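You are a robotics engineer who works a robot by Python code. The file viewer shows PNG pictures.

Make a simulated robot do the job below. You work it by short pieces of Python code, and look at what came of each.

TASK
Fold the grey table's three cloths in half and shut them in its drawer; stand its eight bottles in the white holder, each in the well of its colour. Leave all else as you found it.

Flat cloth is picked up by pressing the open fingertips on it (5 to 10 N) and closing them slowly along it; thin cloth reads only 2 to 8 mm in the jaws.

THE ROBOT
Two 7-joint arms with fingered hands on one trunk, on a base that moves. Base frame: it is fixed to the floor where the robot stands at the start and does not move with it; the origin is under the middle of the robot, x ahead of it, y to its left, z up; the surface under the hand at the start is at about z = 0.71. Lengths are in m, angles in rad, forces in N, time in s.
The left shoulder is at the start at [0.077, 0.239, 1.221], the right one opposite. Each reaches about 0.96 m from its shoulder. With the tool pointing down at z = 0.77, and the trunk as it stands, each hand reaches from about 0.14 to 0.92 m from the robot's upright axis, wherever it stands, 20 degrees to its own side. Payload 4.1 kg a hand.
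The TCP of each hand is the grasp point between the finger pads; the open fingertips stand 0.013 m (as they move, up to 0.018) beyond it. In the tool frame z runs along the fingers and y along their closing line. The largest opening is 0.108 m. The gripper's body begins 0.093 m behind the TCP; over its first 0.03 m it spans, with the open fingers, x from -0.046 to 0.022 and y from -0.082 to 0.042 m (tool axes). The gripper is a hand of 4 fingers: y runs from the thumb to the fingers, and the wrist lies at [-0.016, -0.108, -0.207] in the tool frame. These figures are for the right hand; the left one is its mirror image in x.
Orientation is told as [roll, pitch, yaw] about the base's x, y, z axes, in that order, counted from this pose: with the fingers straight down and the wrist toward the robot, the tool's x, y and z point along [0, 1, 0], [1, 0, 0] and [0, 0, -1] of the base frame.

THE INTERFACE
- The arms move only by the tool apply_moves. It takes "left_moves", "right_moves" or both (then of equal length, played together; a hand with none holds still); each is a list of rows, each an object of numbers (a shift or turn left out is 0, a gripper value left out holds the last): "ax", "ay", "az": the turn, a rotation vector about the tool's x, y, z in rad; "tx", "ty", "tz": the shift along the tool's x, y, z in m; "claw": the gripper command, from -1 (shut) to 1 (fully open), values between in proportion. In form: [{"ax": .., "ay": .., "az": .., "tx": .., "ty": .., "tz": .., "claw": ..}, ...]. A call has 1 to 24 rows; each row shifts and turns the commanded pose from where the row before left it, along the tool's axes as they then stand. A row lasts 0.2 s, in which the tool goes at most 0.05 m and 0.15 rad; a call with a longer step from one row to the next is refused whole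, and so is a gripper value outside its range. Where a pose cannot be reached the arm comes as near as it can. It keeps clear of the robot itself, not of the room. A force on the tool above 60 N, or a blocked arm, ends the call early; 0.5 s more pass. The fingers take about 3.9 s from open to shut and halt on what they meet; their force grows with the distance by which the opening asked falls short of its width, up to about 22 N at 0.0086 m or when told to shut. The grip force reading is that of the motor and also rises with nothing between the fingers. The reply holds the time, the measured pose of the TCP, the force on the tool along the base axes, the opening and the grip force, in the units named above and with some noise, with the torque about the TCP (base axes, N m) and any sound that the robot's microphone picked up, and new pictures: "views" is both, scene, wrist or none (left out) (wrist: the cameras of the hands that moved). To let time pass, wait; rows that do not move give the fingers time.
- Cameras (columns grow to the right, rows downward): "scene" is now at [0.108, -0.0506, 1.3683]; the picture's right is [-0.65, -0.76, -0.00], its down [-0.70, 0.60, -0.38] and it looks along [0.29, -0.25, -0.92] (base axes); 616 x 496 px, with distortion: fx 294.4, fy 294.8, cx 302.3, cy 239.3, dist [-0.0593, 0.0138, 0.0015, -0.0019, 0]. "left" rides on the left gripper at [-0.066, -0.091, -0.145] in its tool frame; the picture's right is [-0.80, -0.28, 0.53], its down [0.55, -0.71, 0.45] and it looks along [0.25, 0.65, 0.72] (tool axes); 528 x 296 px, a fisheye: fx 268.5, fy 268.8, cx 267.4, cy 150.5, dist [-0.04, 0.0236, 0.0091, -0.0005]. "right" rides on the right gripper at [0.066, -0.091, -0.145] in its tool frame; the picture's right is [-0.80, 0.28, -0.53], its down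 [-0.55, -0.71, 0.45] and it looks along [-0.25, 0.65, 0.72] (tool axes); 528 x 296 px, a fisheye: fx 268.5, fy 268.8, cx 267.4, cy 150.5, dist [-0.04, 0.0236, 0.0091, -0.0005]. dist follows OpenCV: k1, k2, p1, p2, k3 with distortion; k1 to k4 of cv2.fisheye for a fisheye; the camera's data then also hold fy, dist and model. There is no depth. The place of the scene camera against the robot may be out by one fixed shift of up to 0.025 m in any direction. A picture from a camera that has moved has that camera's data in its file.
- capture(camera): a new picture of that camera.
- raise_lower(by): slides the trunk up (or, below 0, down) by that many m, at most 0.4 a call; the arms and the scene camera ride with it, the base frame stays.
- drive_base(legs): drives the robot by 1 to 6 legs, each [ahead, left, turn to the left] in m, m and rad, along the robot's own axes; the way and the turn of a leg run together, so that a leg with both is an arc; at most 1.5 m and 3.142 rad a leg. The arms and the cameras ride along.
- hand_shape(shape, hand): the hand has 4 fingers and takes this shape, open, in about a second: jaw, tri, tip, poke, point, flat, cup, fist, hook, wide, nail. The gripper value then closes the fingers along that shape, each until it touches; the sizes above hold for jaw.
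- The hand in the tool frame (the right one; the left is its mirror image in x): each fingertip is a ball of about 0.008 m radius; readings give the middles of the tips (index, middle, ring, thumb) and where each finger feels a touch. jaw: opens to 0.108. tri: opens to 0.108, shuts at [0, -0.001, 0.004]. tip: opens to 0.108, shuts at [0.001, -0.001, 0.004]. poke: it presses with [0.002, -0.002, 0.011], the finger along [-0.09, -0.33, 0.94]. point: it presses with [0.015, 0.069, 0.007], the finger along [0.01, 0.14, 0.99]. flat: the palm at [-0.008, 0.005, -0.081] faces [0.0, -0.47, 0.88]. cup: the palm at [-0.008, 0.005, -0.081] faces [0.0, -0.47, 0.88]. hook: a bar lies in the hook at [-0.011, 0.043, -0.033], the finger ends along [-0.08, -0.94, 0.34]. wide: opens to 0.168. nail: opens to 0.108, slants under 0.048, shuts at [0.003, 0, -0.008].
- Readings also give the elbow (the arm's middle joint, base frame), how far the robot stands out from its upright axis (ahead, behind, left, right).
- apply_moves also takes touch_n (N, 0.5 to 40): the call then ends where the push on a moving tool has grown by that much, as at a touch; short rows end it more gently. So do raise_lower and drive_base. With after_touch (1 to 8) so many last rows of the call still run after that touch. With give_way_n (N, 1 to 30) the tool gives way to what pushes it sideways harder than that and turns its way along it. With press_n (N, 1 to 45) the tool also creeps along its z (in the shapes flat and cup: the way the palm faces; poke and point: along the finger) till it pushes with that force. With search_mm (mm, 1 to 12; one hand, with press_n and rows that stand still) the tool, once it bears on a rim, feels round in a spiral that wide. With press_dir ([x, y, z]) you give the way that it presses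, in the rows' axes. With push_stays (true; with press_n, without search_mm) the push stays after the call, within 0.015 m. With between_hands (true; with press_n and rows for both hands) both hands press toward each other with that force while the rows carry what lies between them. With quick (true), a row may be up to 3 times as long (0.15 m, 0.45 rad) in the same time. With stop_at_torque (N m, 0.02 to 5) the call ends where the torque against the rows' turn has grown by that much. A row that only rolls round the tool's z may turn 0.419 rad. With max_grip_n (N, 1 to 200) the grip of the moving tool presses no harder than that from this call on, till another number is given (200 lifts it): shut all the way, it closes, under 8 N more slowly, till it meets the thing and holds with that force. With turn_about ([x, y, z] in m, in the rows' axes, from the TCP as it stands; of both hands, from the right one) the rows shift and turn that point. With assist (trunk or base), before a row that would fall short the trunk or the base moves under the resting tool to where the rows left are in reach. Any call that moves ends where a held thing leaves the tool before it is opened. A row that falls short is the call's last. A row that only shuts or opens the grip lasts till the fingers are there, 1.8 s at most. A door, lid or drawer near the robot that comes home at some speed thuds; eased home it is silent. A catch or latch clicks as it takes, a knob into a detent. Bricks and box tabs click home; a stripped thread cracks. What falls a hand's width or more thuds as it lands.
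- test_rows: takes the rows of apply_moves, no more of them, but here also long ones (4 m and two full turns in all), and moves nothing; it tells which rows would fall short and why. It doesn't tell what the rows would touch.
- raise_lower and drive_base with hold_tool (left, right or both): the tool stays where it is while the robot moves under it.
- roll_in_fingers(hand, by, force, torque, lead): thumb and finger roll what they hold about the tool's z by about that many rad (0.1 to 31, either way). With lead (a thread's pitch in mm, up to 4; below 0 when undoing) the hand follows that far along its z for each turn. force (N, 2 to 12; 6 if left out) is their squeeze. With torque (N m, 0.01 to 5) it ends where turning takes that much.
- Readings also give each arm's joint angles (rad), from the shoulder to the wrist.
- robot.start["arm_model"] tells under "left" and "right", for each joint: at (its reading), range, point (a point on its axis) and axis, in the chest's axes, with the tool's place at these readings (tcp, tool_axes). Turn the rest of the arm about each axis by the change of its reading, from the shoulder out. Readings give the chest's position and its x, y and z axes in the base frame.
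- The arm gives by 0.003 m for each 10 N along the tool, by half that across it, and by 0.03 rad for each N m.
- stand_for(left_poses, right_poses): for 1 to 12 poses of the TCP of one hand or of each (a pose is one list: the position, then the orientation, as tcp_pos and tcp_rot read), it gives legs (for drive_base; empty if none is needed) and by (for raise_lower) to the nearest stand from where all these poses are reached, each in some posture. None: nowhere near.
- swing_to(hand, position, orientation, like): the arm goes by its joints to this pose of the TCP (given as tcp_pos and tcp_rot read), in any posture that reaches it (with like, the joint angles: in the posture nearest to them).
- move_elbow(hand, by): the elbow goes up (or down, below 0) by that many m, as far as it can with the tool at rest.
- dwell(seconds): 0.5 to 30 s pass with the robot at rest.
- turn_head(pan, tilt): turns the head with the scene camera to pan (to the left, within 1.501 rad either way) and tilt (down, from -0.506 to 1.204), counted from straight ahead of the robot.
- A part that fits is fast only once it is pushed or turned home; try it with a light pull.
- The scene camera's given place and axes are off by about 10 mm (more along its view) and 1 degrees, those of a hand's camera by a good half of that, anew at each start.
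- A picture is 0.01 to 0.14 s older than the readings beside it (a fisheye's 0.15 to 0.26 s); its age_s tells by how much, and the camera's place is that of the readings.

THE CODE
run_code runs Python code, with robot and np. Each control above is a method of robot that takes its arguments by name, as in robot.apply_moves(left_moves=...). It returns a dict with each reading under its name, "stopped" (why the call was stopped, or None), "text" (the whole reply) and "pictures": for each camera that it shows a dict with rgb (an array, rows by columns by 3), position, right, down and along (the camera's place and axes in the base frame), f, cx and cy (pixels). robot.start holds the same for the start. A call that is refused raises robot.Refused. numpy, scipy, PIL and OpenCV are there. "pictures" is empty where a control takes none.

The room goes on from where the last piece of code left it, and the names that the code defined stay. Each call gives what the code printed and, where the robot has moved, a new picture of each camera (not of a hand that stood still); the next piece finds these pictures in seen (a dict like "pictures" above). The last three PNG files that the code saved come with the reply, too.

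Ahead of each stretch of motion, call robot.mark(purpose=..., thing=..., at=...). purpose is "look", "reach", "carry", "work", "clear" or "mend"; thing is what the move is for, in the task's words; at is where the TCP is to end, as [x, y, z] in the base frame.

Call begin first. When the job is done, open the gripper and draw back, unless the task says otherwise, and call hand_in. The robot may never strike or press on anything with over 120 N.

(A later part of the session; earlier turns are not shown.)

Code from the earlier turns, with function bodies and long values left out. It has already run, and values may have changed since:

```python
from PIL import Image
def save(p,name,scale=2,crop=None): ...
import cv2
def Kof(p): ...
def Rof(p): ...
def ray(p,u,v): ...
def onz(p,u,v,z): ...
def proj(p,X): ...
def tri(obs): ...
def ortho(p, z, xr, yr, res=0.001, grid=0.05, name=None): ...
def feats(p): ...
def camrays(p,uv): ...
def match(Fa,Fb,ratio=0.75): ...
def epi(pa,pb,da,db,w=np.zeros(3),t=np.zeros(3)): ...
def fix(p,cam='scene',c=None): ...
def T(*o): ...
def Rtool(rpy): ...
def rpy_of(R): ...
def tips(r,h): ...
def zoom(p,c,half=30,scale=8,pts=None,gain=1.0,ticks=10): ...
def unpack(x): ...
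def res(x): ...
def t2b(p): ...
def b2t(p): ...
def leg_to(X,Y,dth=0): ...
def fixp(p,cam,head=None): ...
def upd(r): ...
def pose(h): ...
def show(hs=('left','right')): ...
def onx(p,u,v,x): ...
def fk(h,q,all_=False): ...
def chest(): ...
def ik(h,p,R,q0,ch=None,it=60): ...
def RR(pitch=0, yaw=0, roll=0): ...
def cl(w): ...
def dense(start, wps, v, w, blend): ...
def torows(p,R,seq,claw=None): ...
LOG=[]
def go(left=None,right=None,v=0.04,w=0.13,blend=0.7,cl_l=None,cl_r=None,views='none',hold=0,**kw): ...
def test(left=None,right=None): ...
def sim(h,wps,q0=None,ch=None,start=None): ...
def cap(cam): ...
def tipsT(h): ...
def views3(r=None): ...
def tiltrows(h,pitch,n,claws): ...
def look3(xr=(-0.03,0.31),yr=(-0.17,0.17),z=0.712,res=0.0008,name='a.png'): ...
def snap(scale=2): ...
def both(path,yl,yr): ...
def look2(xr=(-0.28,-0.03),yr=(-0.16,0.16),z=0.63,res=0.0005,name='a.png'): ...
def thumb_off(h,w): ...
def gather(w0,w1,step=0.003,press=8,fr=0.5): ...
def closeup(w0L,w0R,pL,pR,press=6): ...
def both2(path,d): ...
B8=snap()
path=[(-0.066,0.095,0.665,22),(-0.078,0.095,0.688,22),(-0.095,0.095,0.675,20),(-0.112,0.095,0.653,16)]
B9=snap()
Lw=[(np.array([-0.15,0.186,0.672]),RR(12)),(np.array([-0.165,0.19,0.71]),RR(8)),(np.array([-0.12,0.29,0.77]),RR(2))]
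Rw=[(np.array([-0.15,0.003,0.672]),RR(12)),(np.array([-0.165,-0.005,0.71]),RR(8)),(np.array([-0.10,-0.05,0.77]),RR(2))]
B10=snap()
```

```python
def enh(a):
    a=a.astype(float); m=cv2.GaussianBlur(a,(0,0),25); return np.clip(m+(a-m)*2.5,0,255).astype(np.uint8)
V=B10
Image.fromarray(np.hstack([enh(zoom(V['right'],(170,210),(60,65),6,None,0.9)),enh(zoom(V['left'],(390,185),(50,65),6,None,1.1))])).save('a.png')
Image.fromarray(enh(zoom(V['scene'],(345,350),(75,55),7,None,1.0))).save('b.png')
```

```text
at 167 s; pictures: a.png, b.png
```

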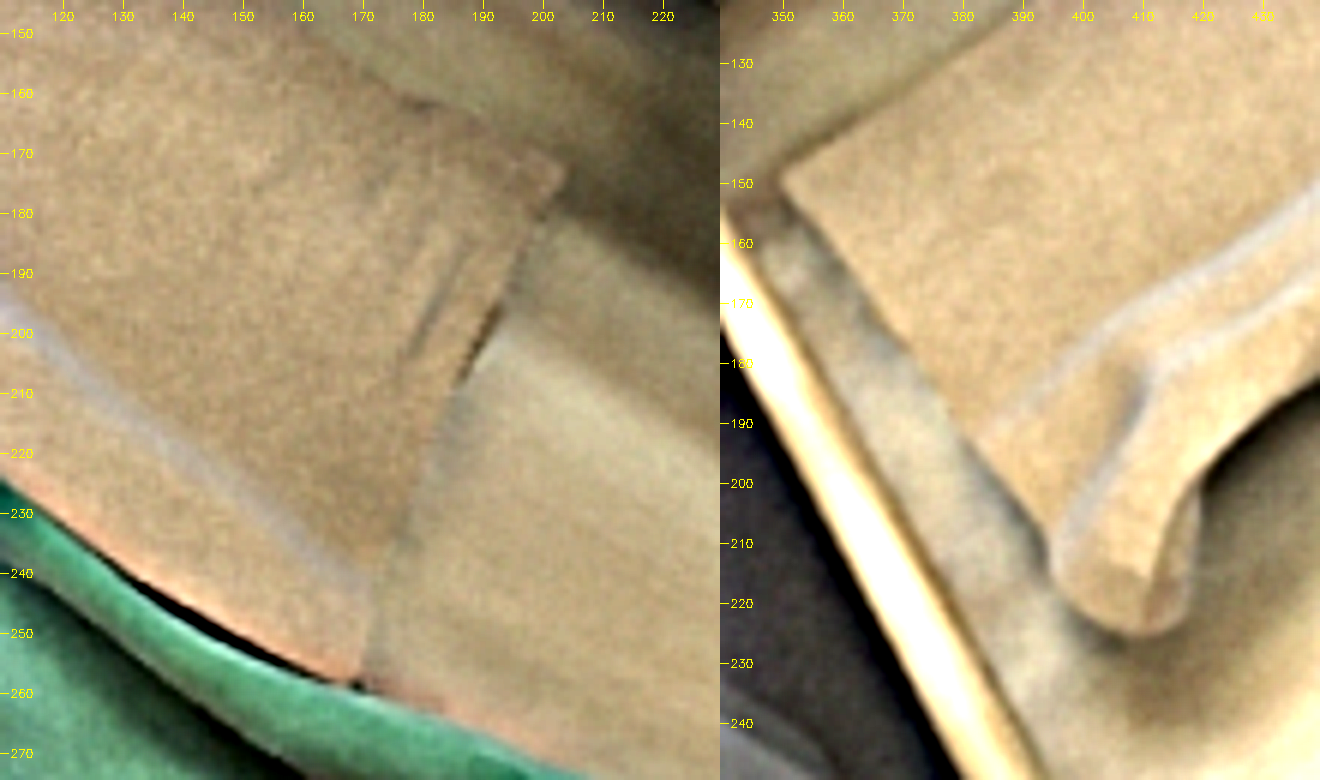

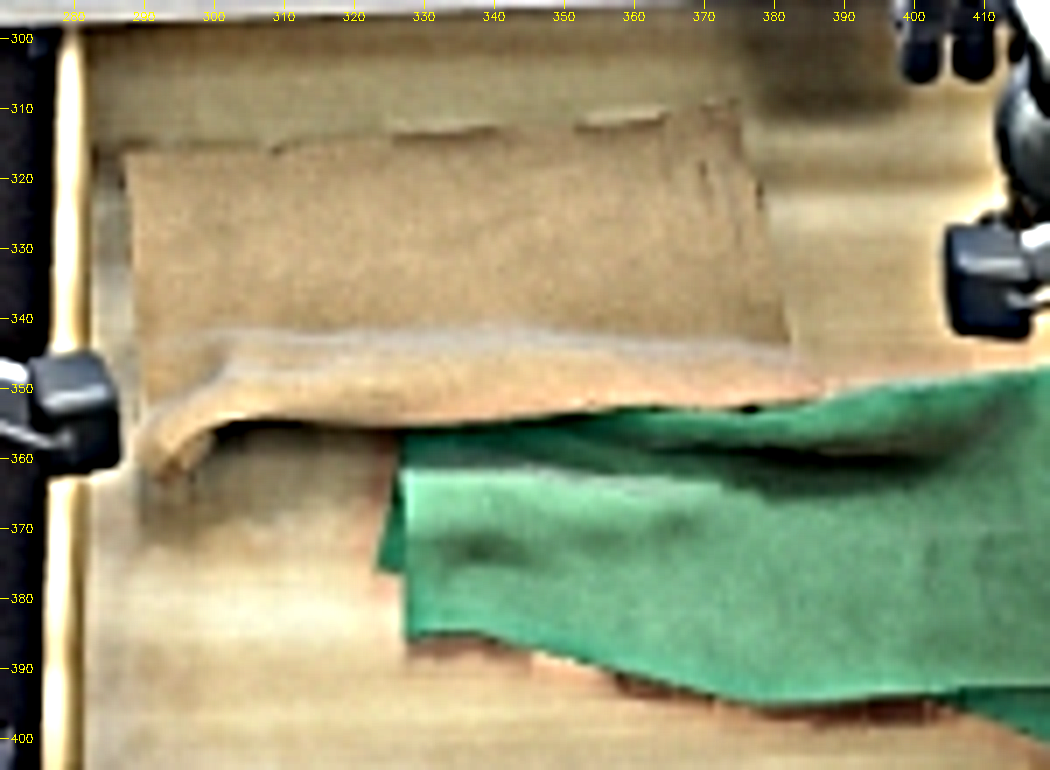

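```python
robot.mark(purpose="reach",thing="white cloth",at=list(t2b([0.152,-0.351,0.725])))
r=upd(robot.drive_base(legs=[leg_to(-0.55,-0.18)])); show()
W0=fixp(r['pictures']['scene'],'scene')
ortho(W0,0.712,(-0.03,0.31),(-0.47,-0.08),res=0.0005,name='a.png')
ortho(W0,0.63,(-0.28,0.06),(-0.26,0.26),res=0.0005,name='b.png');
Rq=RR(0.5)
gl=np.array([0.152,-0.177,0.738]); gr=np.array([0.152,-0.352,0.738])
test(left=[(gl,Rq),(gl+[0.045,0,-0.015],Rq),(np.array([0.15,-0.05,0.83]),RR(25)),(np.array([-0.11,-0.003,0.65]),RR(20))],right=[(gr,Rq),(gr+[0.045,0,-0.015],Rq),(np.array([0.15,-0.225,0.83]),RR(25)),(np.array([-0.11,-0.186,0.65]),RR(20))]);
```

```text
t 169.6 stopped: None | base [-0.5474 -0.1733] 0.0034 chest z 1.2209
  left [-0.1158 -0.0598  0.7698] rpy [-0.007 -0.031 -0.001] F [0.9 0.6 0.8] w 0.0448 g 0.1 elb [-0.428  0.212  0.87 ] q [0.08, 0.464, -0.951, 2.232, -0.253, -1.532, 1.04]
  right [-0.0948 -0.4005  0.7692] rpy [ 0.003 -0.037 -0.001] F [-0.  -0.9  0.1] w 0.044 g 0.1 elb [-0.438 -0.664  0.933] q [0.049, 0.773, -0.826, 2.274, -0.063, -1.323, 1.094]
every row is in reach
left fingertips at the last pose, as now bent (base frame): [[0.134, -0.181, 0.656], [0.139, -0.164, 0.656], [0.143, -0.146, 0.66], [0.082, -0.153, 0.636]]
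right fingertips at the last pose, as now bent (base frame): [[0.084, -0.34, 0.656], [0.079, -0.357, 0.656], [0.072, -0.374, 0.66], [0.026, -0.334, 0.636]]
at 170 s; pictures: scene, right, left, a.png, b.png
```

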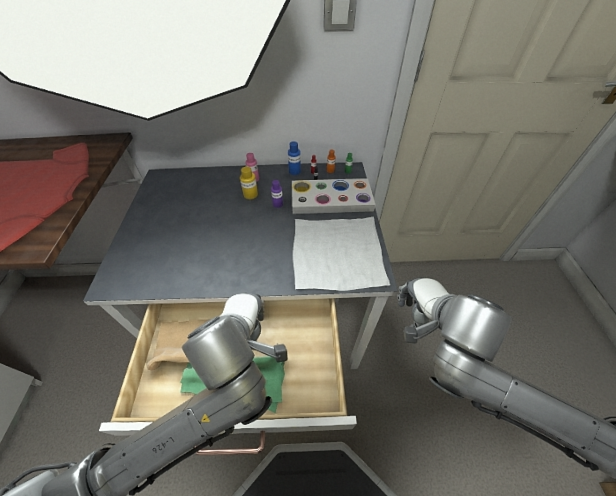

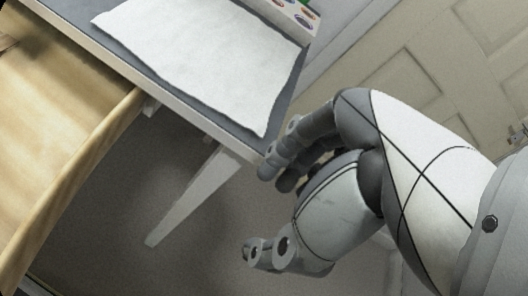

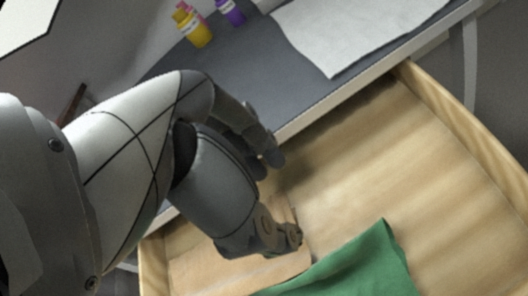

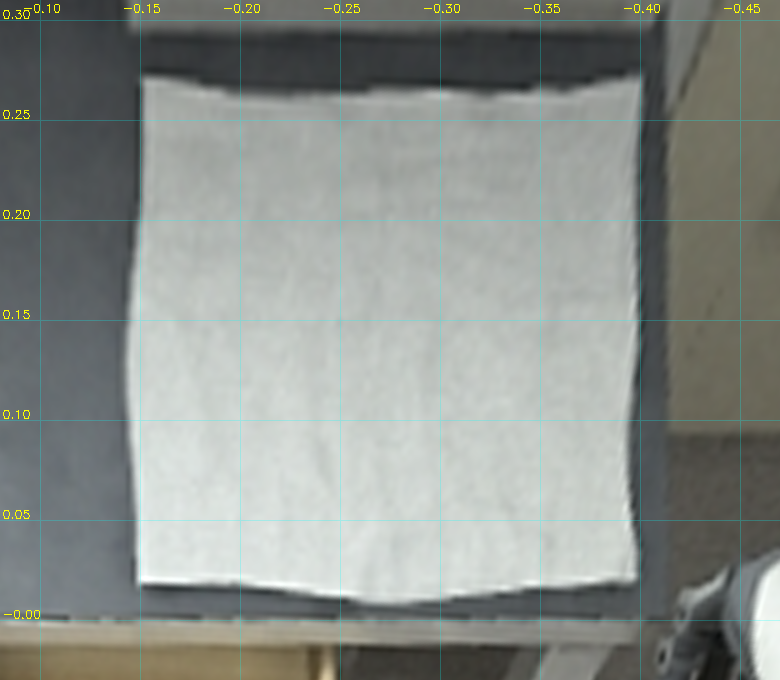

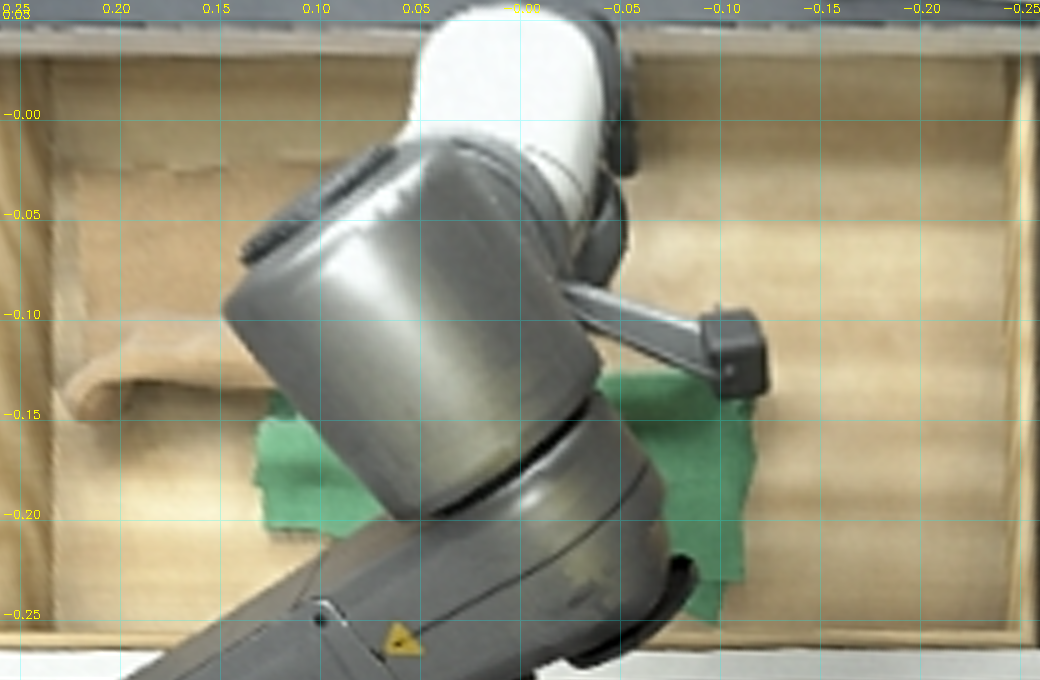

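```python
gl=np.array([0.151,-0.177,0.728]); gr=np.array([0.151,-0.353,0.728])
Lw=[(gl+[-0.05,0.02,0.04],Rq),(gl+[0,0,0.018],Rq),(gl,Rq)]; Rw=[(gr+[-0.05,-0.008,0.04],Rq),(gr+[0,0,0.018],Rq),(gr,Rq)]
r=go(left=Lw,right=Rw,v=[0.032,0.02,0.008],blend=0.6,cl_l=cl(0.09),cl_r=cl(0.09)); show()
robot.mark(purpose="work",thing="white cloth",at=list(t2b([0.172,-0.353,0.723])))
def settle(h,g,R,dz=0.003,n=5):
    p,Rc=pose(h); t=np.array([g[0],g[1],g[2]-dz]); return torows(p,Rc,[(t,R)]*n)
r=upd(robot.apply_moves(left_moves=settle('left',gl,RR(0.3)),right_moves=settle('right',gr,RR(0.7)),press_n=7,push_stays=True)); show(); print(tipsT('left'),tipsT('right'))
r=gather(0.09,0.048,press=7); show(); print(tipsT('left'),tipsT('right'))
W1=look3(yr=(-0.44,-0.10))
Image.fromarray(np.hstack([zoom(W1['left'],(305,215),(75,70),4,None,1.0),zoom(W1['right'],(75,95),(75,70),4,None,1.0)])).save('b.png')
```

```text
t 172.9 stopped: None | base [-0.5474 -0.1733] 0.0034 chest z 1.2208
  left [ 0.1515 -0.177   0.7281] rpy [ 0.002 -0.01  -0.001] F [2.1 0.6 0.7] w 0.0913 g 0.0 elb [-0.213  0.068  0.936] q [0.682, 0.15, -0.913, 1.257, 0.058, -1.189, 1.079]
  right [ 0.1511 -0.3532  0.728 ] rpy [ 0.002 -0.007  0.001] F [-0.1 -1.8  0.6] w 0.0925 g 0.1 elb [-0.248 -0.554  0.942] q [0.557, 0.496, -0.824, 1.494, 0.222, -1.096, 0.946]
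t 174.4 stopped: None | base [-0.5474 -0.1733] 0.0034 chest z 1.2209
  left [ 0.1509 -0.1767  0.7229] rpy [-0.002 -0.014 -0.003] F [1.8 0.  6.5] w 0.0913 g 0.1 elb [-0.214  0.067  0.934] q [0.679, 0.147, -0.915, 1.237, 0.052, -1.168, 1.082]
  right [ 0.1509 -0.3527  0.7218] rpy [ 0.002 -0.014  0.001] F [-1.7 -0.4  5.7] w 0.0866 g 1.4 elb [-0.249 -0.551  0.94 ] q [0.552, 0.487, -0.826, 1.471, 0.209, -1.073, 0.948]
[[ 0.2029 -0.1843  0.7186]
 [ 0.2038 -0.1671  0.7198]
 [ 0.204  -0.1487  0.7232]
 [ 0.0984 -0.1701  0.7192]] [[ 0.1996 -0.3434  0.7185]
 [ 0.201  -0.3609  0.7182]
 [ 0.197  -0.3795  0.7218]
 [ 0.0991 -0.3585  0.7179]]
t 177.7 stopped: None | base [-0.5474 -0.1733] 0.0034 chest z 1.2209
  left [ 0.1726 -0.1773  0.7234] rpy [-0.003 -0.009 -0.003] F [-1.   1.9  6.7] w 0.0469 g 0.0 elb [-0.201  0.056  0.946] q [0.726, 0.127, -0.902, 1.147, 0.087, -1.121, 1.061]
  right [ 0.1737 -0.3526  0.7224] rpy [ 0.004 -0.017  0.001] F [2.9 0.7 5.3] w 0.0465 g 0.1 elb [-0.233 -0.54   0.947] q [0.597, 0.466, -0.822, 1.388, 0.236, -1.037, 0.925]
  > left_touch: [-, -, -, [-0.0012, -0.0353, 0.0125]]
[[ 0.2046 -0.1861  0.7198]
 [ 0.2029 -0.1675  0.7207]
 [ 0.2041 -0.149   0.7233]
 [ 0.142  -0.1749  0.72  ]] [[ 0.207  -0.3437  0.7186]
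 [ 0.2052 -0.3624  0.7191]
 [ 0.2059 -0.3797  0.7217]
 [ 0.1457 -0.3541  0.7195]]
at 178 s; pictures: scene, right, left, a.png, b.png
```

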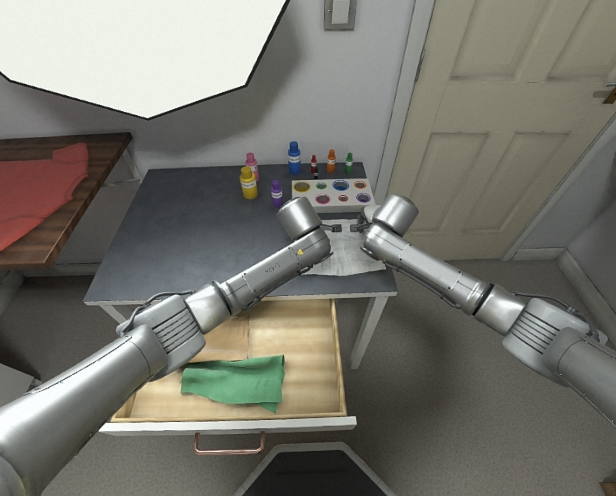

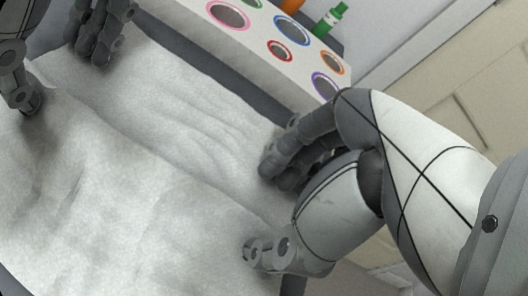

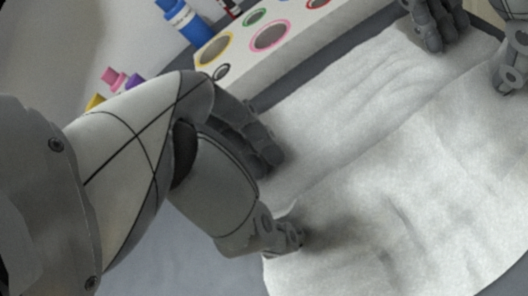

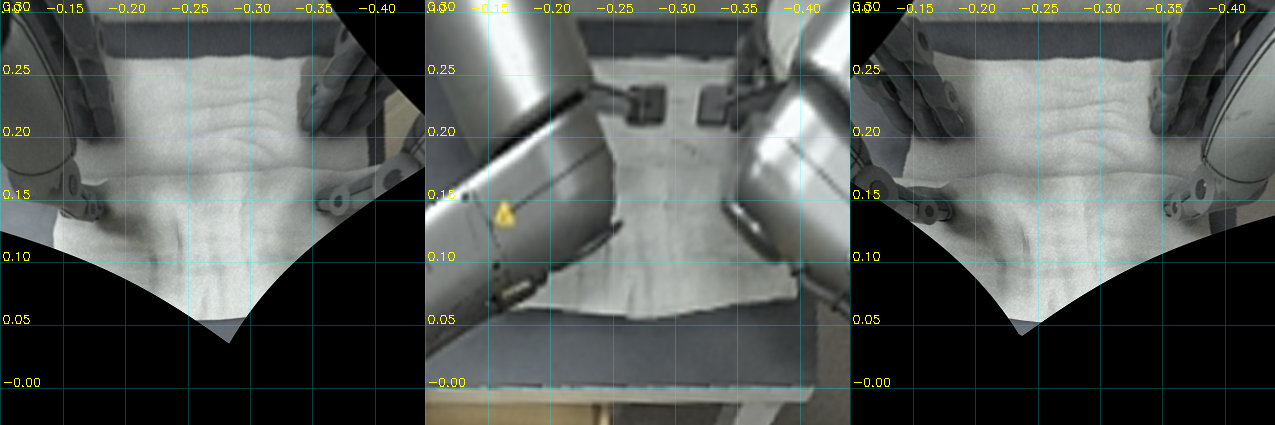

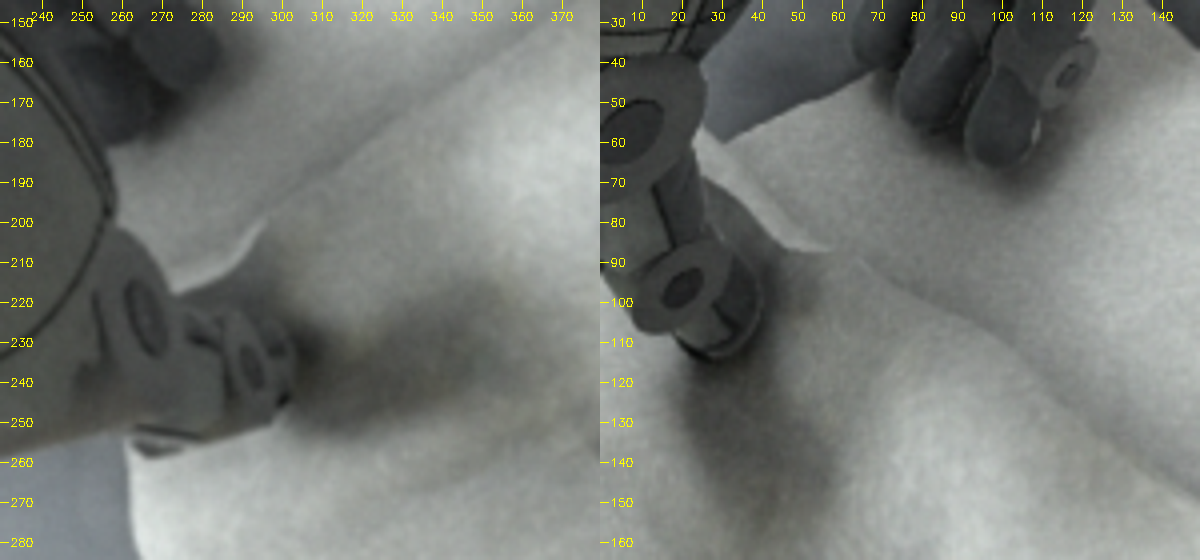

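```python
Image.fromarray(np.hstack([enh(zoom(W1['left'],(455,75),(72,70),4,None,1.0)),enh(zoom(W1['right'],(245,215),(72,70),4,None,1.0))])).save('a.png')
Image.fromarray(enh(zoom(W1['left'],(390,150),(138,120),4,None,1.0,ticks=20))).save('b.png')
Image.fromarray(enh(zoom(W1['right'],(150,150),(150,120),4,None,1.0,ticks=20))).save('c.png')
```

```text
at 178 s; pictures: a.png, b.png, c.png
```

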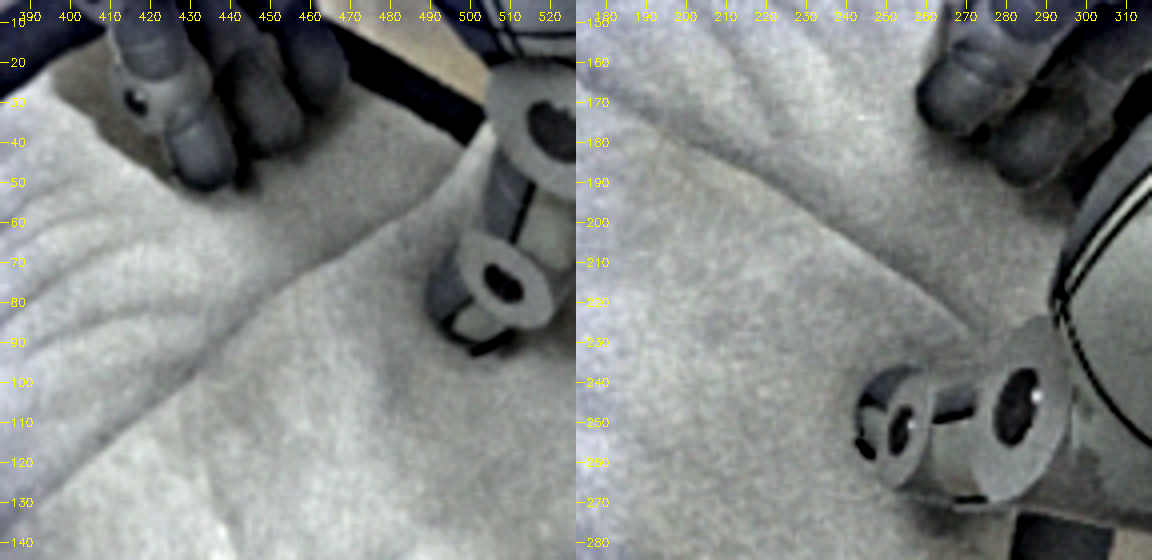

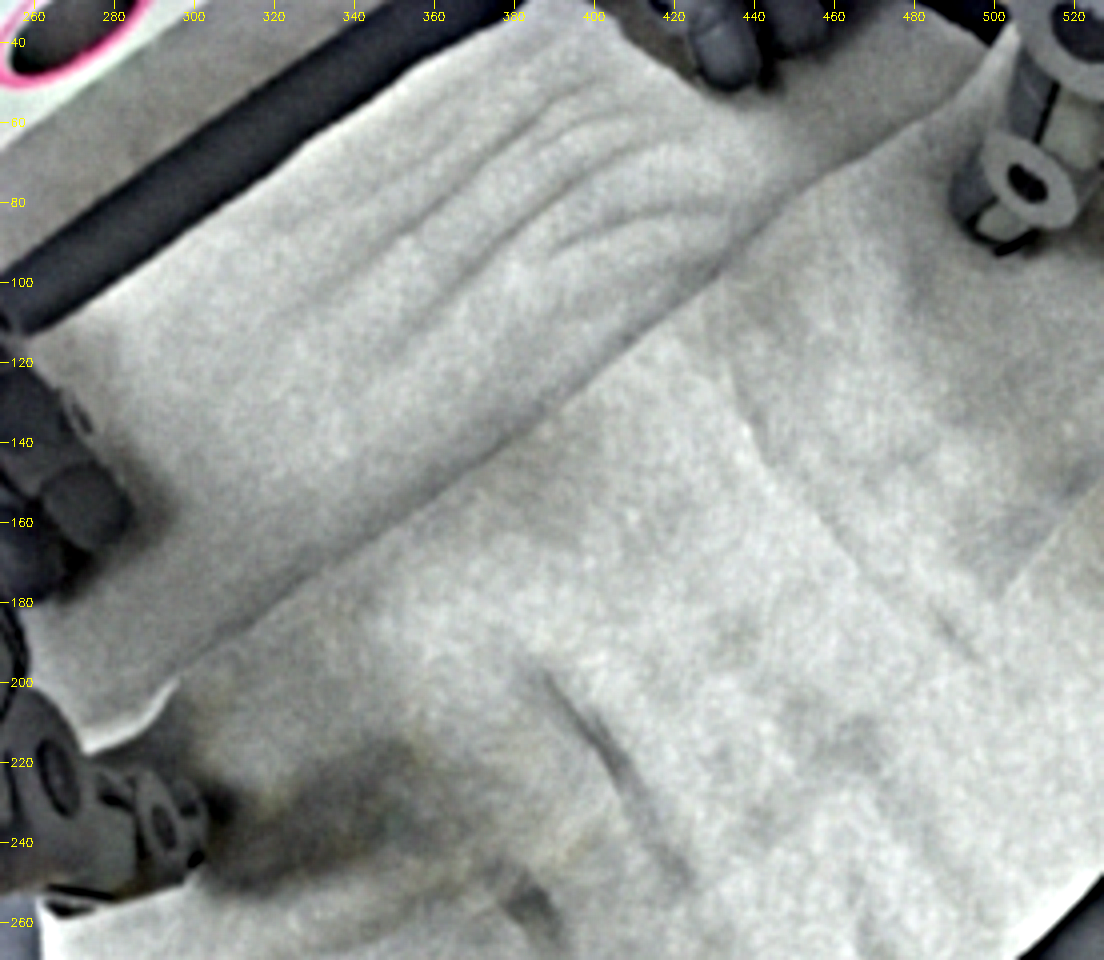

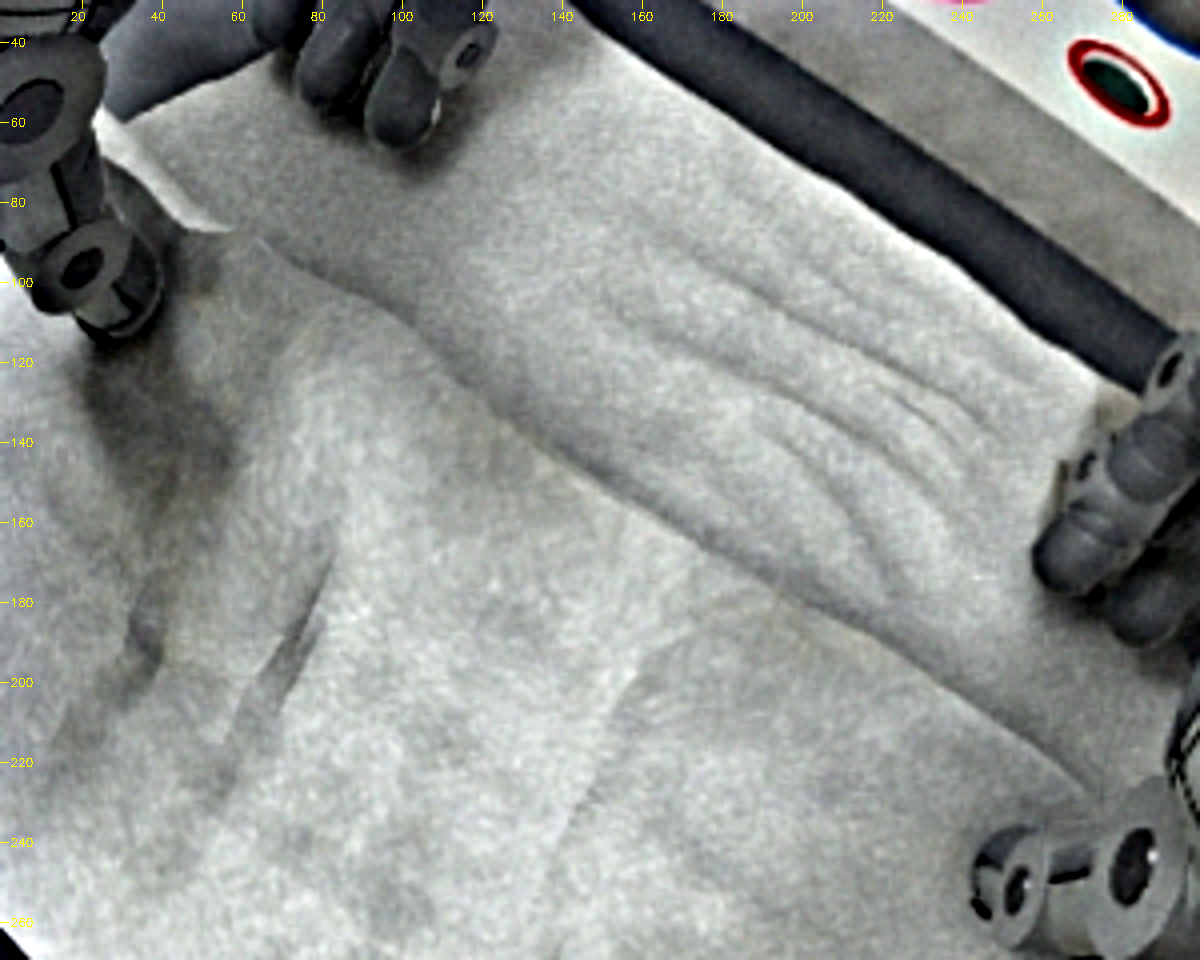

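```python
robot.mark(purpose="mend",thing="white cloth",at=list(t2b([0.17,-0.353,0.742])))
def liftboth(dz=0.02,w=0.05):
    tl=pose('left')[0]+[0,0,dz]; tr_=pose('right')[0]+[0,0,dz]
    for k in range(3):
        r=go(left=[(tl,RR(0.5))],right=[(tr_,RR(0.5))],v=0.009,blend=0.4,cl_l=cl(w),cl_r=cl(w),hold=1)
        if not r['stopped']: break
    show()
liftboth(0.022,0.052)
W2=look3(yr=(-0.44,-0.10))
Image.fromarray(enh(zoom(W2['left'],(390,150),(138,120),4,None,1.0,ticks=20))).save('b.png')
Image.fromarray(enh(zoom(W2['right'],(150,150),(150,120),4,None,1.0,ticks=20))).save('c.png')
```

```text
t 179.8 stopped: None | base [-0.5474 -0.1733] 0.0034 chest z 1.2208
  left [ 0.1725 -0.1766  0.7409] rpy [-0.003 -0.005  0.006] F [ 2.6 -0.2 -3.3] w 0.052 g 0.1 elb [-0.199  0.06   0.948] q [0.731, 0.136, -0.883, 1.201, 0.093, -1.18, 1.052]
  right [ 0.1721 -0.3526  0.7406] rpy [-0.005 -0.007 -0.005] F [-0.6 -0.6 -0.5] w 0.0521 g 0.0 elb [-0.231 -0.544  0.951] q [0.606, 0.478, -0.81, 1.443, 0.251, -1.105, 0.92]
at 180 s; pictures: scene, right, left, a.png, b.png, c.png
```

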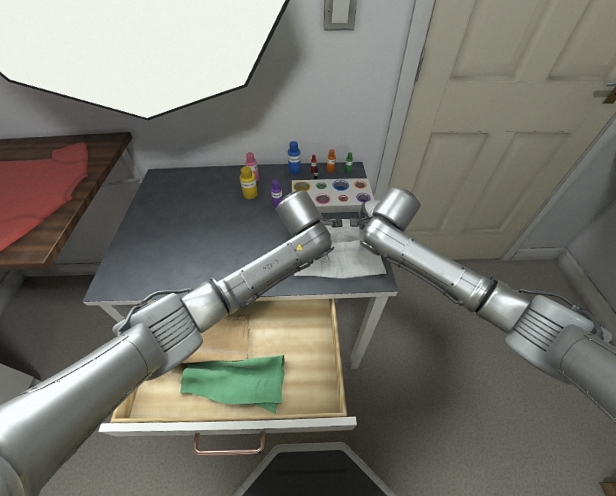

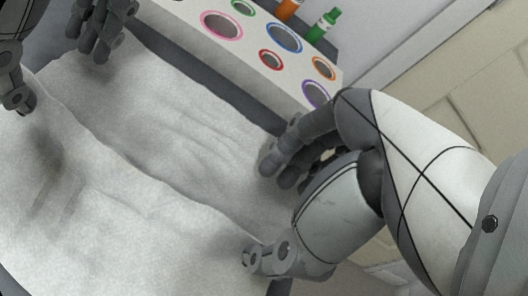

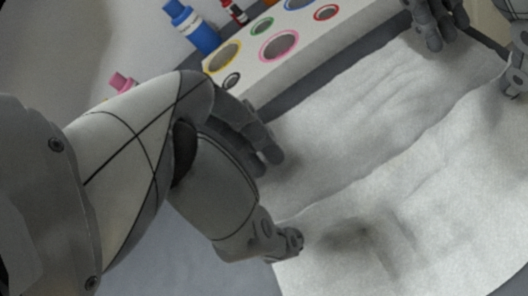

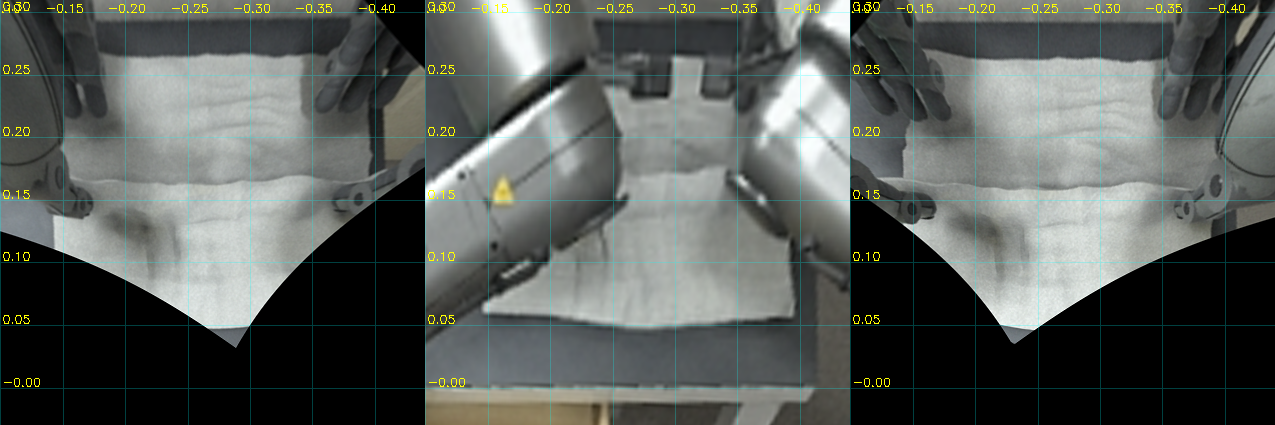

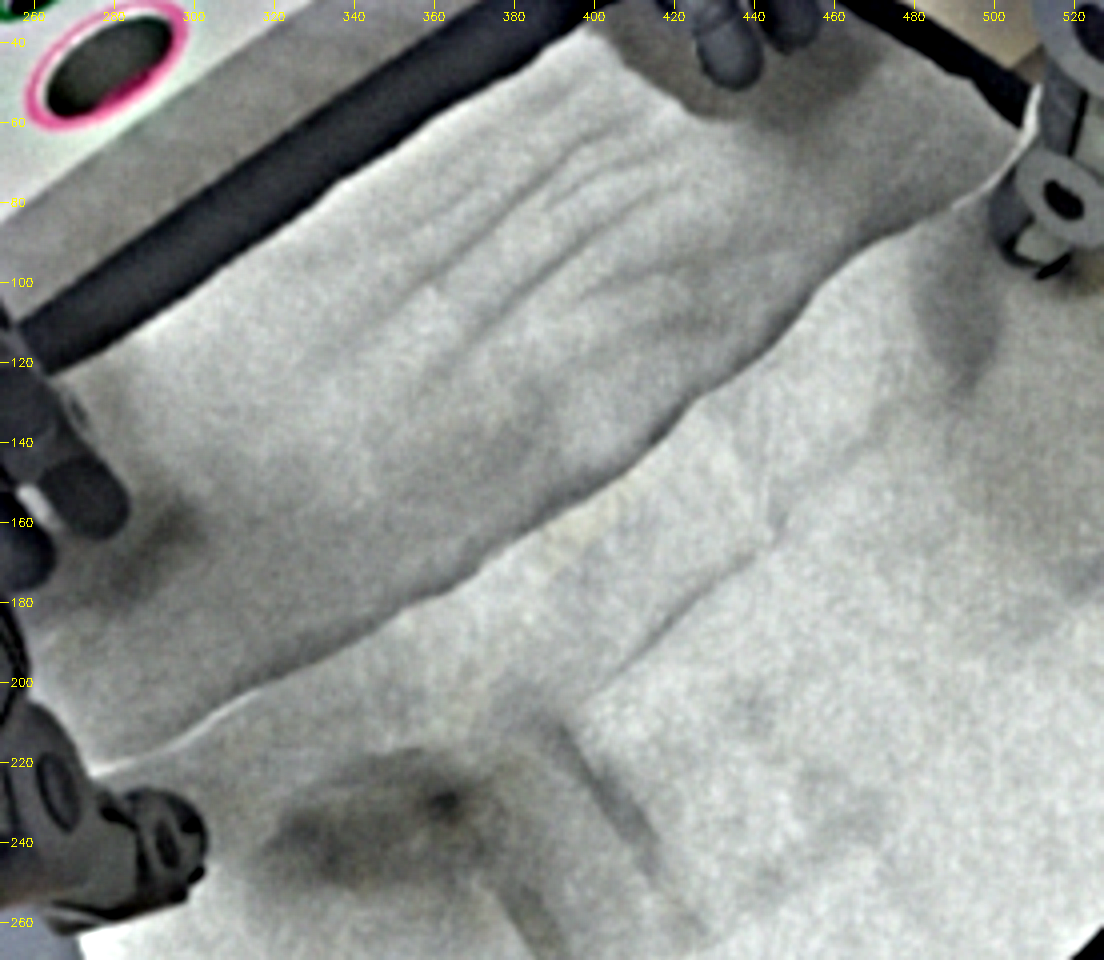

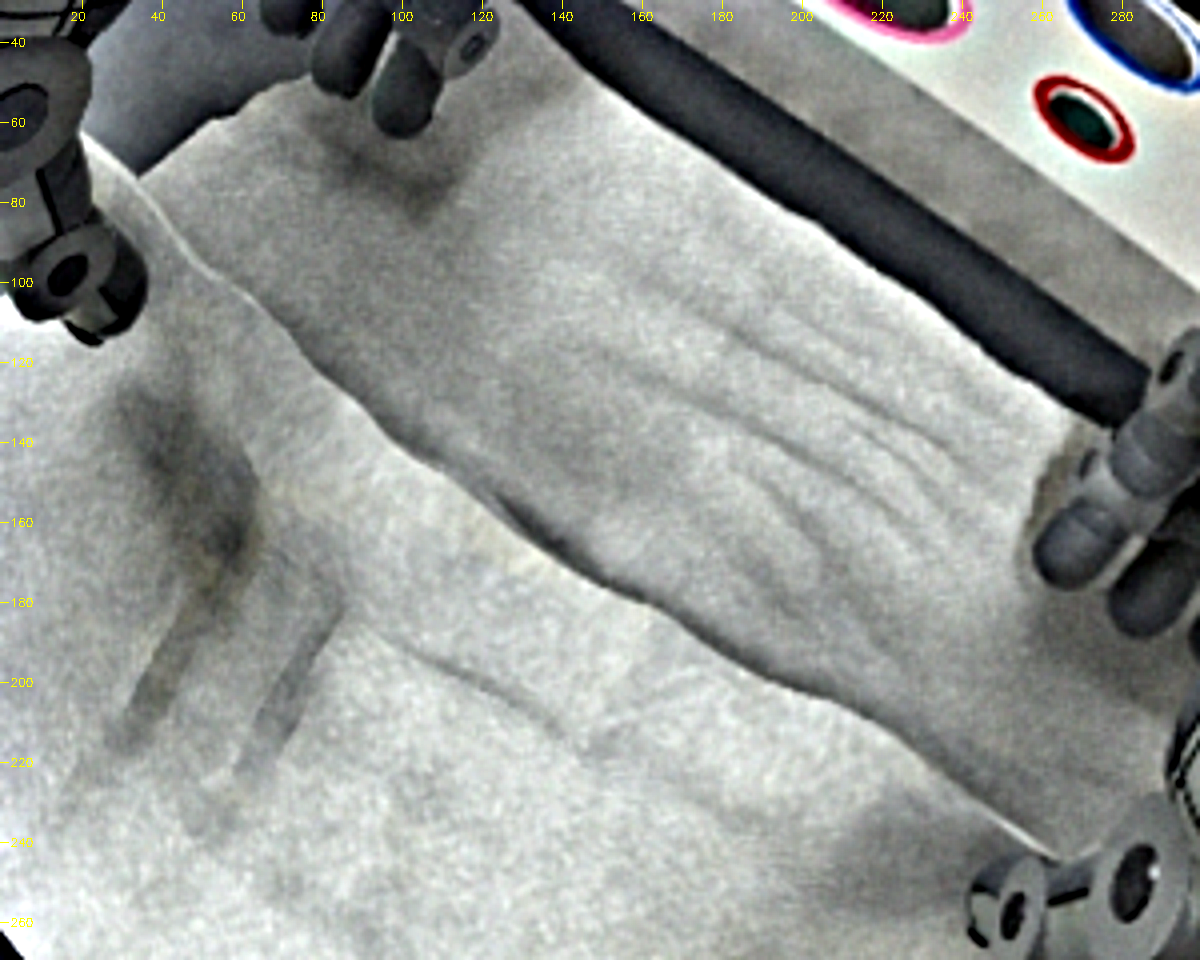

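```python
V=B10
print(onz(V['right'],204,173,0.627),onz(V['right'],193,195,0.625),onz(V['right'],186,209,0.625),onz(V['right'],171,257,0.64))
W0L=fixp(LOG[-1]['pictures']['left'],'left') if False else None
Image.fromarray(np.hstack([enh(ortho(V['right'],0.627,(-0.15,0.01),(-0.07,0.07),res=0.00025,grid=0.02)),enh(ortho(W2['scene'],0.627,(-0.15,0.01),(-0.07,0.07),res=0.00025,grid=0.02))])).save('a.png')
Image.fromarray(enh(zoom(W2['scene'],(235,360),(60,55),8,None,1.0))).save('b.png')
```

```text
[-0.0125 -0.0171  0.627 ] [-0.0468 -0.0181  0.625 ] [-0.0678 -0.0183  0.625 ] [-0.1319 -0.0249  0.64  ]
at 180 s; pictures: a.png, b.png
```

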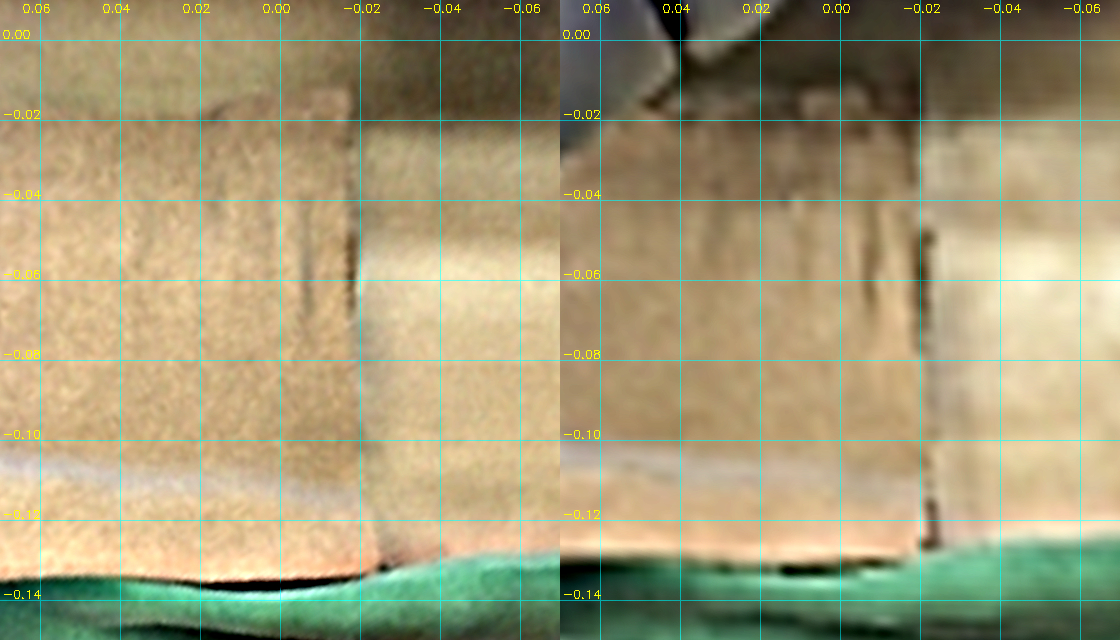

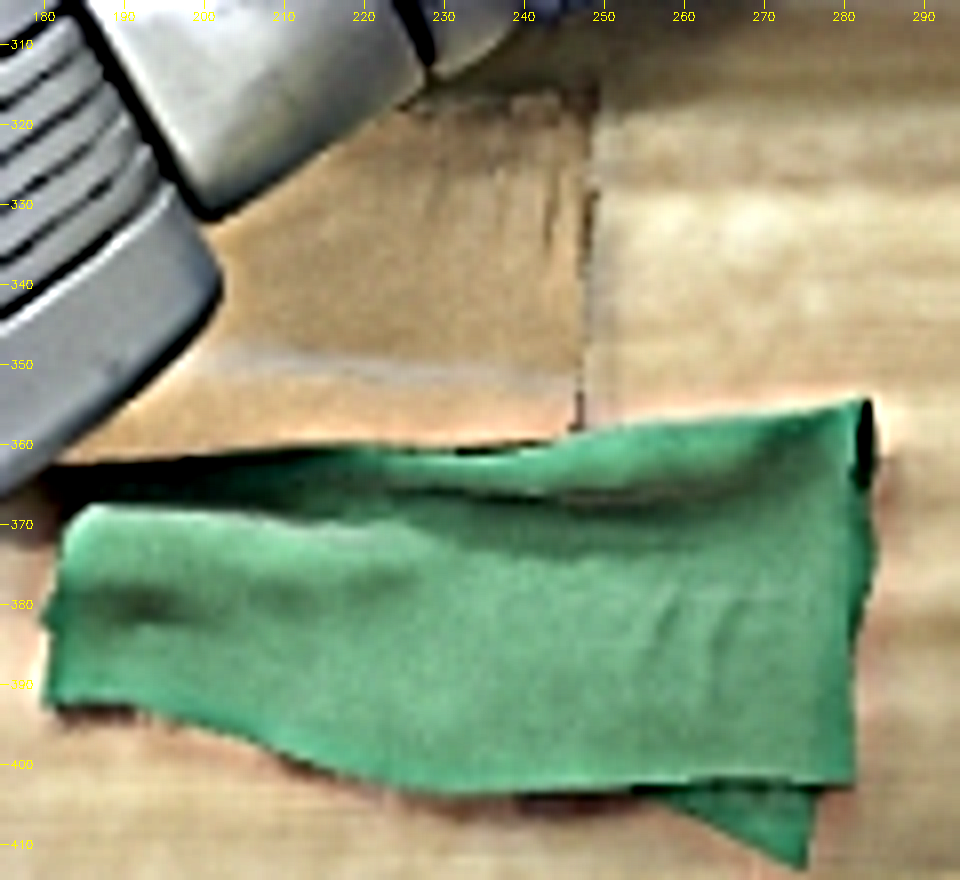

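```python
Lw=[(np.array([0.0,-0.05,0.78]),RR(5)),(np.array([-0.14,0.06,0.70]),RR(12)),(np.array([-0.165,0.06,0.645]),RR(12)),(np.array([-0.2,0.06,0.645]),RR(12)),(np.array([-0.14,0.186,0.70]),RR(12)),(np.array([-0.115,0.186,0.65]),RR(16)),(np.array([-0.17,0.186,0.75]),RR(0)),(np.array([-0.085,0.186,0.645]),RR(0)),(np.array([-0.035,0.186,0.65]),RR(35))]
Rw=[(np.array([0.0,-0.25,0.78]),RR(5)),(np.array([-0.1,-0.15,0.76]),RR(12)),(np.array([-0.1,-0.15,0.76]),RR(12)),(np.array([-0.1,-0.15,0.76]),RR(12)),(np.array([-0.14,0.006,0.70]),RR(12)),(np.array([-0.115,0.006,0.65]),RR(16)),(np.array([-0.17,0.006,0.75]),RR(0)),(np.array([-0.085,0.006,0.645]),RR(0)),(np.array([-0.035,0.006,0.65]),RR(35))]
test(left=Lw,right=Rw)
for k in(6,7,8,9): sim('left',Lw[:k]); sim('right',Rw[:k])
ortho(W2['scene'],0.63,(-0.28,0.06),(-0.26,0.26),res=0.0005,name='a.png');
```

```text
every row is in reach
left fingertips at the last pose, as now bent (base frame): [[0.261, -0.023, 0.667], [0.267, -0.005, 0.667], [0.271, 0.013, 0.671], [0.212, 0.005, 0.629]]
right fingertips at the last pose, as now bent (base frame): [[0.212, -0.179, 0.666], [0.206, -0.197, 0.665], [0.2, -0.213, 0.668], [0.155, -0.174, 0.628]]
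left worst err 0.0001 q [-0.29  0.82 -0.62  1.78 -0.64 -0.49  1.46] elbow [-0.55  0.33  0.95]
right worst err 0.0000 q [ 0.29 -0.12 -1.4   1.21 -0.69 -1.34  1.64] elbow [-0.37 -0.33  0.86]
left worst err 0.0001 q [-0.2   1.24 -0.79  2.28 -0.1  -0.89  1.35] elbow [-0.51  0.42  1.07]
right worst err 0.0000 q [ 0.22 -0.18 -1.28  1.63 -0.48 -1.69  1.26] elbow [-0.39 -0.31  0.86]
left worst err 0.0001 q [ 0.01  0.99 -0.88  1.85 -0.05 -0.74  1.25] elbow [-0.45  0.37  0.99]
right worst err 0.0000 q [ 0.35 -0.18 -1.2   1.21 -0.39 -1.33  1.39] elbow [-0.35 -0.31  0.87]
left worst err 0.0001 q [-0.26  0.11  0.13  1.44 -1.21  0.23  1.29] elbow [-0.55  0.11  0.85]
right worst err 0.0000 q [ 0.41 -0.17 -1.44  0.86 -0.96 -1.25  1.98] elbow [-0.33 -0.31  0.88]
at 180 s; pictures: scene, a.png
```

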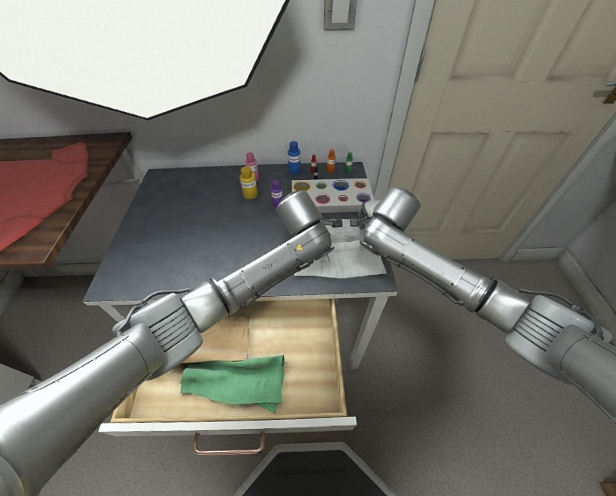

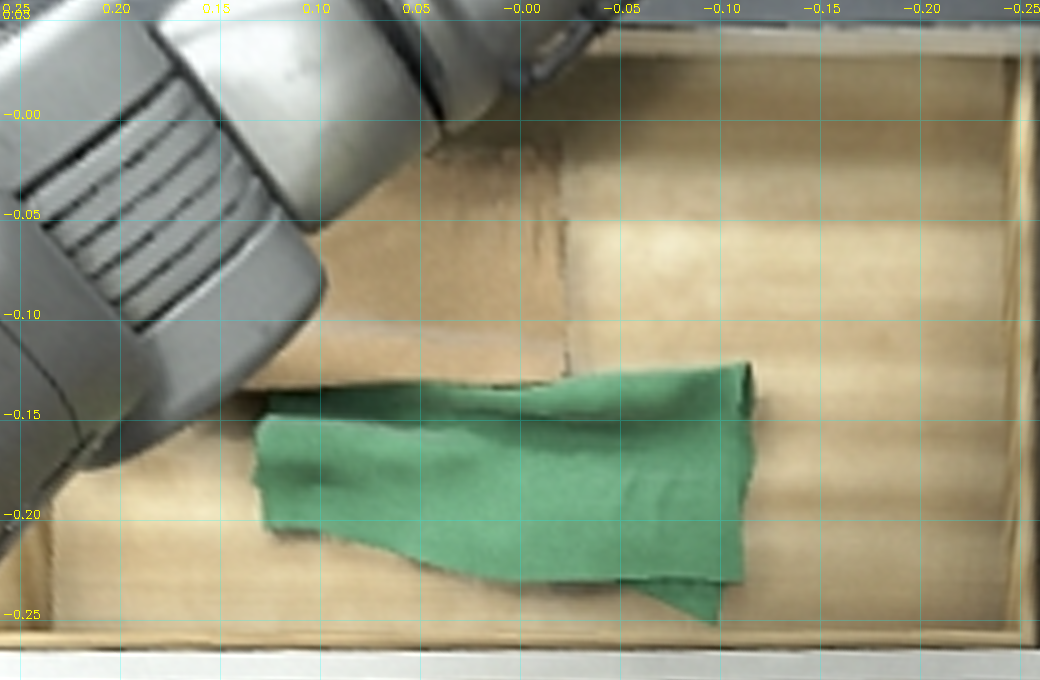

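```python
R16=RR(16); tp=np.array([-0.189,0.048,0.6385]); g=tp-R16@np.array([0.007,-0.055,0.002]); print(g)
robot.mark(purpose="mend",thing="green cloth",at=list(t2b(g)))
pl,Rl=pose('left'); pr,Rr_=pose('right')
Lw=[(pl+[-0.02,0.01,0.035],Rl),(np.array([-0.09,0.03,0.77]),RR(12)),(g+[0.005,0,0.04],R16),(g,R16)]
Rw=[(pr+[-0.02,0.01,0.035],Rr_),(np.array([-0.06,-0.19,0.77]),RR(12)),(np.array([-0.11,-0.175,0.755]),R16),(np.array([-0.115,-0.17,0.75]),R16)]
r=go(left=Lw,right=Rw,v=[0.022,0.04,0.025,0.011],blend=0.6,cl_l=cl(0.095),cl_r=cl(0.035)); show(); print(tipsT('left'))
if not r['stopped']:
    p,R=pose('left'); dn=[float(x) for x in R.T@[0,0,-1]]
    r=upd(robot.apply_moves(left_moves=torows(p,R,[(p+[0,0,-0.003],R)]*4),press_n=4.5,press_dir=dn,push_stays=True)); show(('left',)); print(tipsT('left'))
    p,R=pose('left'); seq=[(p+np.array([-0.033,0,0])*f,R) for f in np.linspace(0,1,8)[1:]]
    r=upd(robot.apply_moves(left_moves=torows(p,R,seq),press_n=4.5,press_dir=dn,push_stays=True)); show(('left',)); print(tipsT('left'))
V=snap(); ortho(V['scene'],0.63,(-0.28,0.06),(-0.26,0.26),res=0.0005,name='a.png');
```

```text
[-0.1367  0.041   0.6556]
t 184.4 stopped: None | base [-0.5474 -0.1733] 0.0034 chest z 1.221
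  left [-0.1366  0.0431  0.6561] rpy [ 0.002 -0.274 -0.003] F [0.9 0.4 0.6] w 0.0949 g 0.0 elb [-0.543  0.272  0.904] q [-0.222, 0.634, -0.846, 1.895, -0.716, -0.824, 1.372]
  right [-0.1148 -0.17    0.7496] rpy [-0.005 -0.277 -0.001] F [1.6 0.1 1.9] w 0.0349 g 0.1 elb [-0.401 -0.489  0.852] q [0.168, 0.283, -1.243, 1.941, -0.649, -1.475, 1.309]
[[-0.0828  0.0343  0.6663]
 [-0.0831  0.0534  0.6676]
 [-0.0833  0.0713  0.6714]
 [-0.1891  0.0502  0.6389]]
t 185.4 stopped: None | base [-0.5474 -0.1733] 0.0034 chest z 1.2211
  left [-0.1367  0.0425  0.6507] rpy [ 0.002 -0.27  -0.003] F [1.1 0.6 3.9] w 0.0947 g 0.1 elb [-0.543  0.268  0.902] q [-0.222, 0.627, -0.845, 1.876, -0.721, -0.813, 1.377]
[[-0.0828  0.0336  0.6607]
 [-0.0832  0.0527  0.662 ]
 [-0.0833  0.0706  0.6658]
 [-0.188   0.0483  0.6331]]
t 187.2 stopped: None | base [-0.5474 -0.1733] 0.0034 chest z 1.221
  left [-0.1685  0.042   0.6507] rpy [ 0.002 -0.27  -0.003] F [5.9 0.2 6.7] w 0.0971 g 0.1 elb [-0.573  0.268  0.909] q [-0.298, 0.628, -0.84, 1.906, -0.791, -0.796, 1.398]
[[-0.1146  0.0331  0.6607]
 [-0.1149  0.0522  0.662 ]
 [-0.1151  0.0701  0.6658]
 [-0.2211  0.0493  0.6331]]
at 187 s; pictures: scene, right, left, b.png, c.png, a.png
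```

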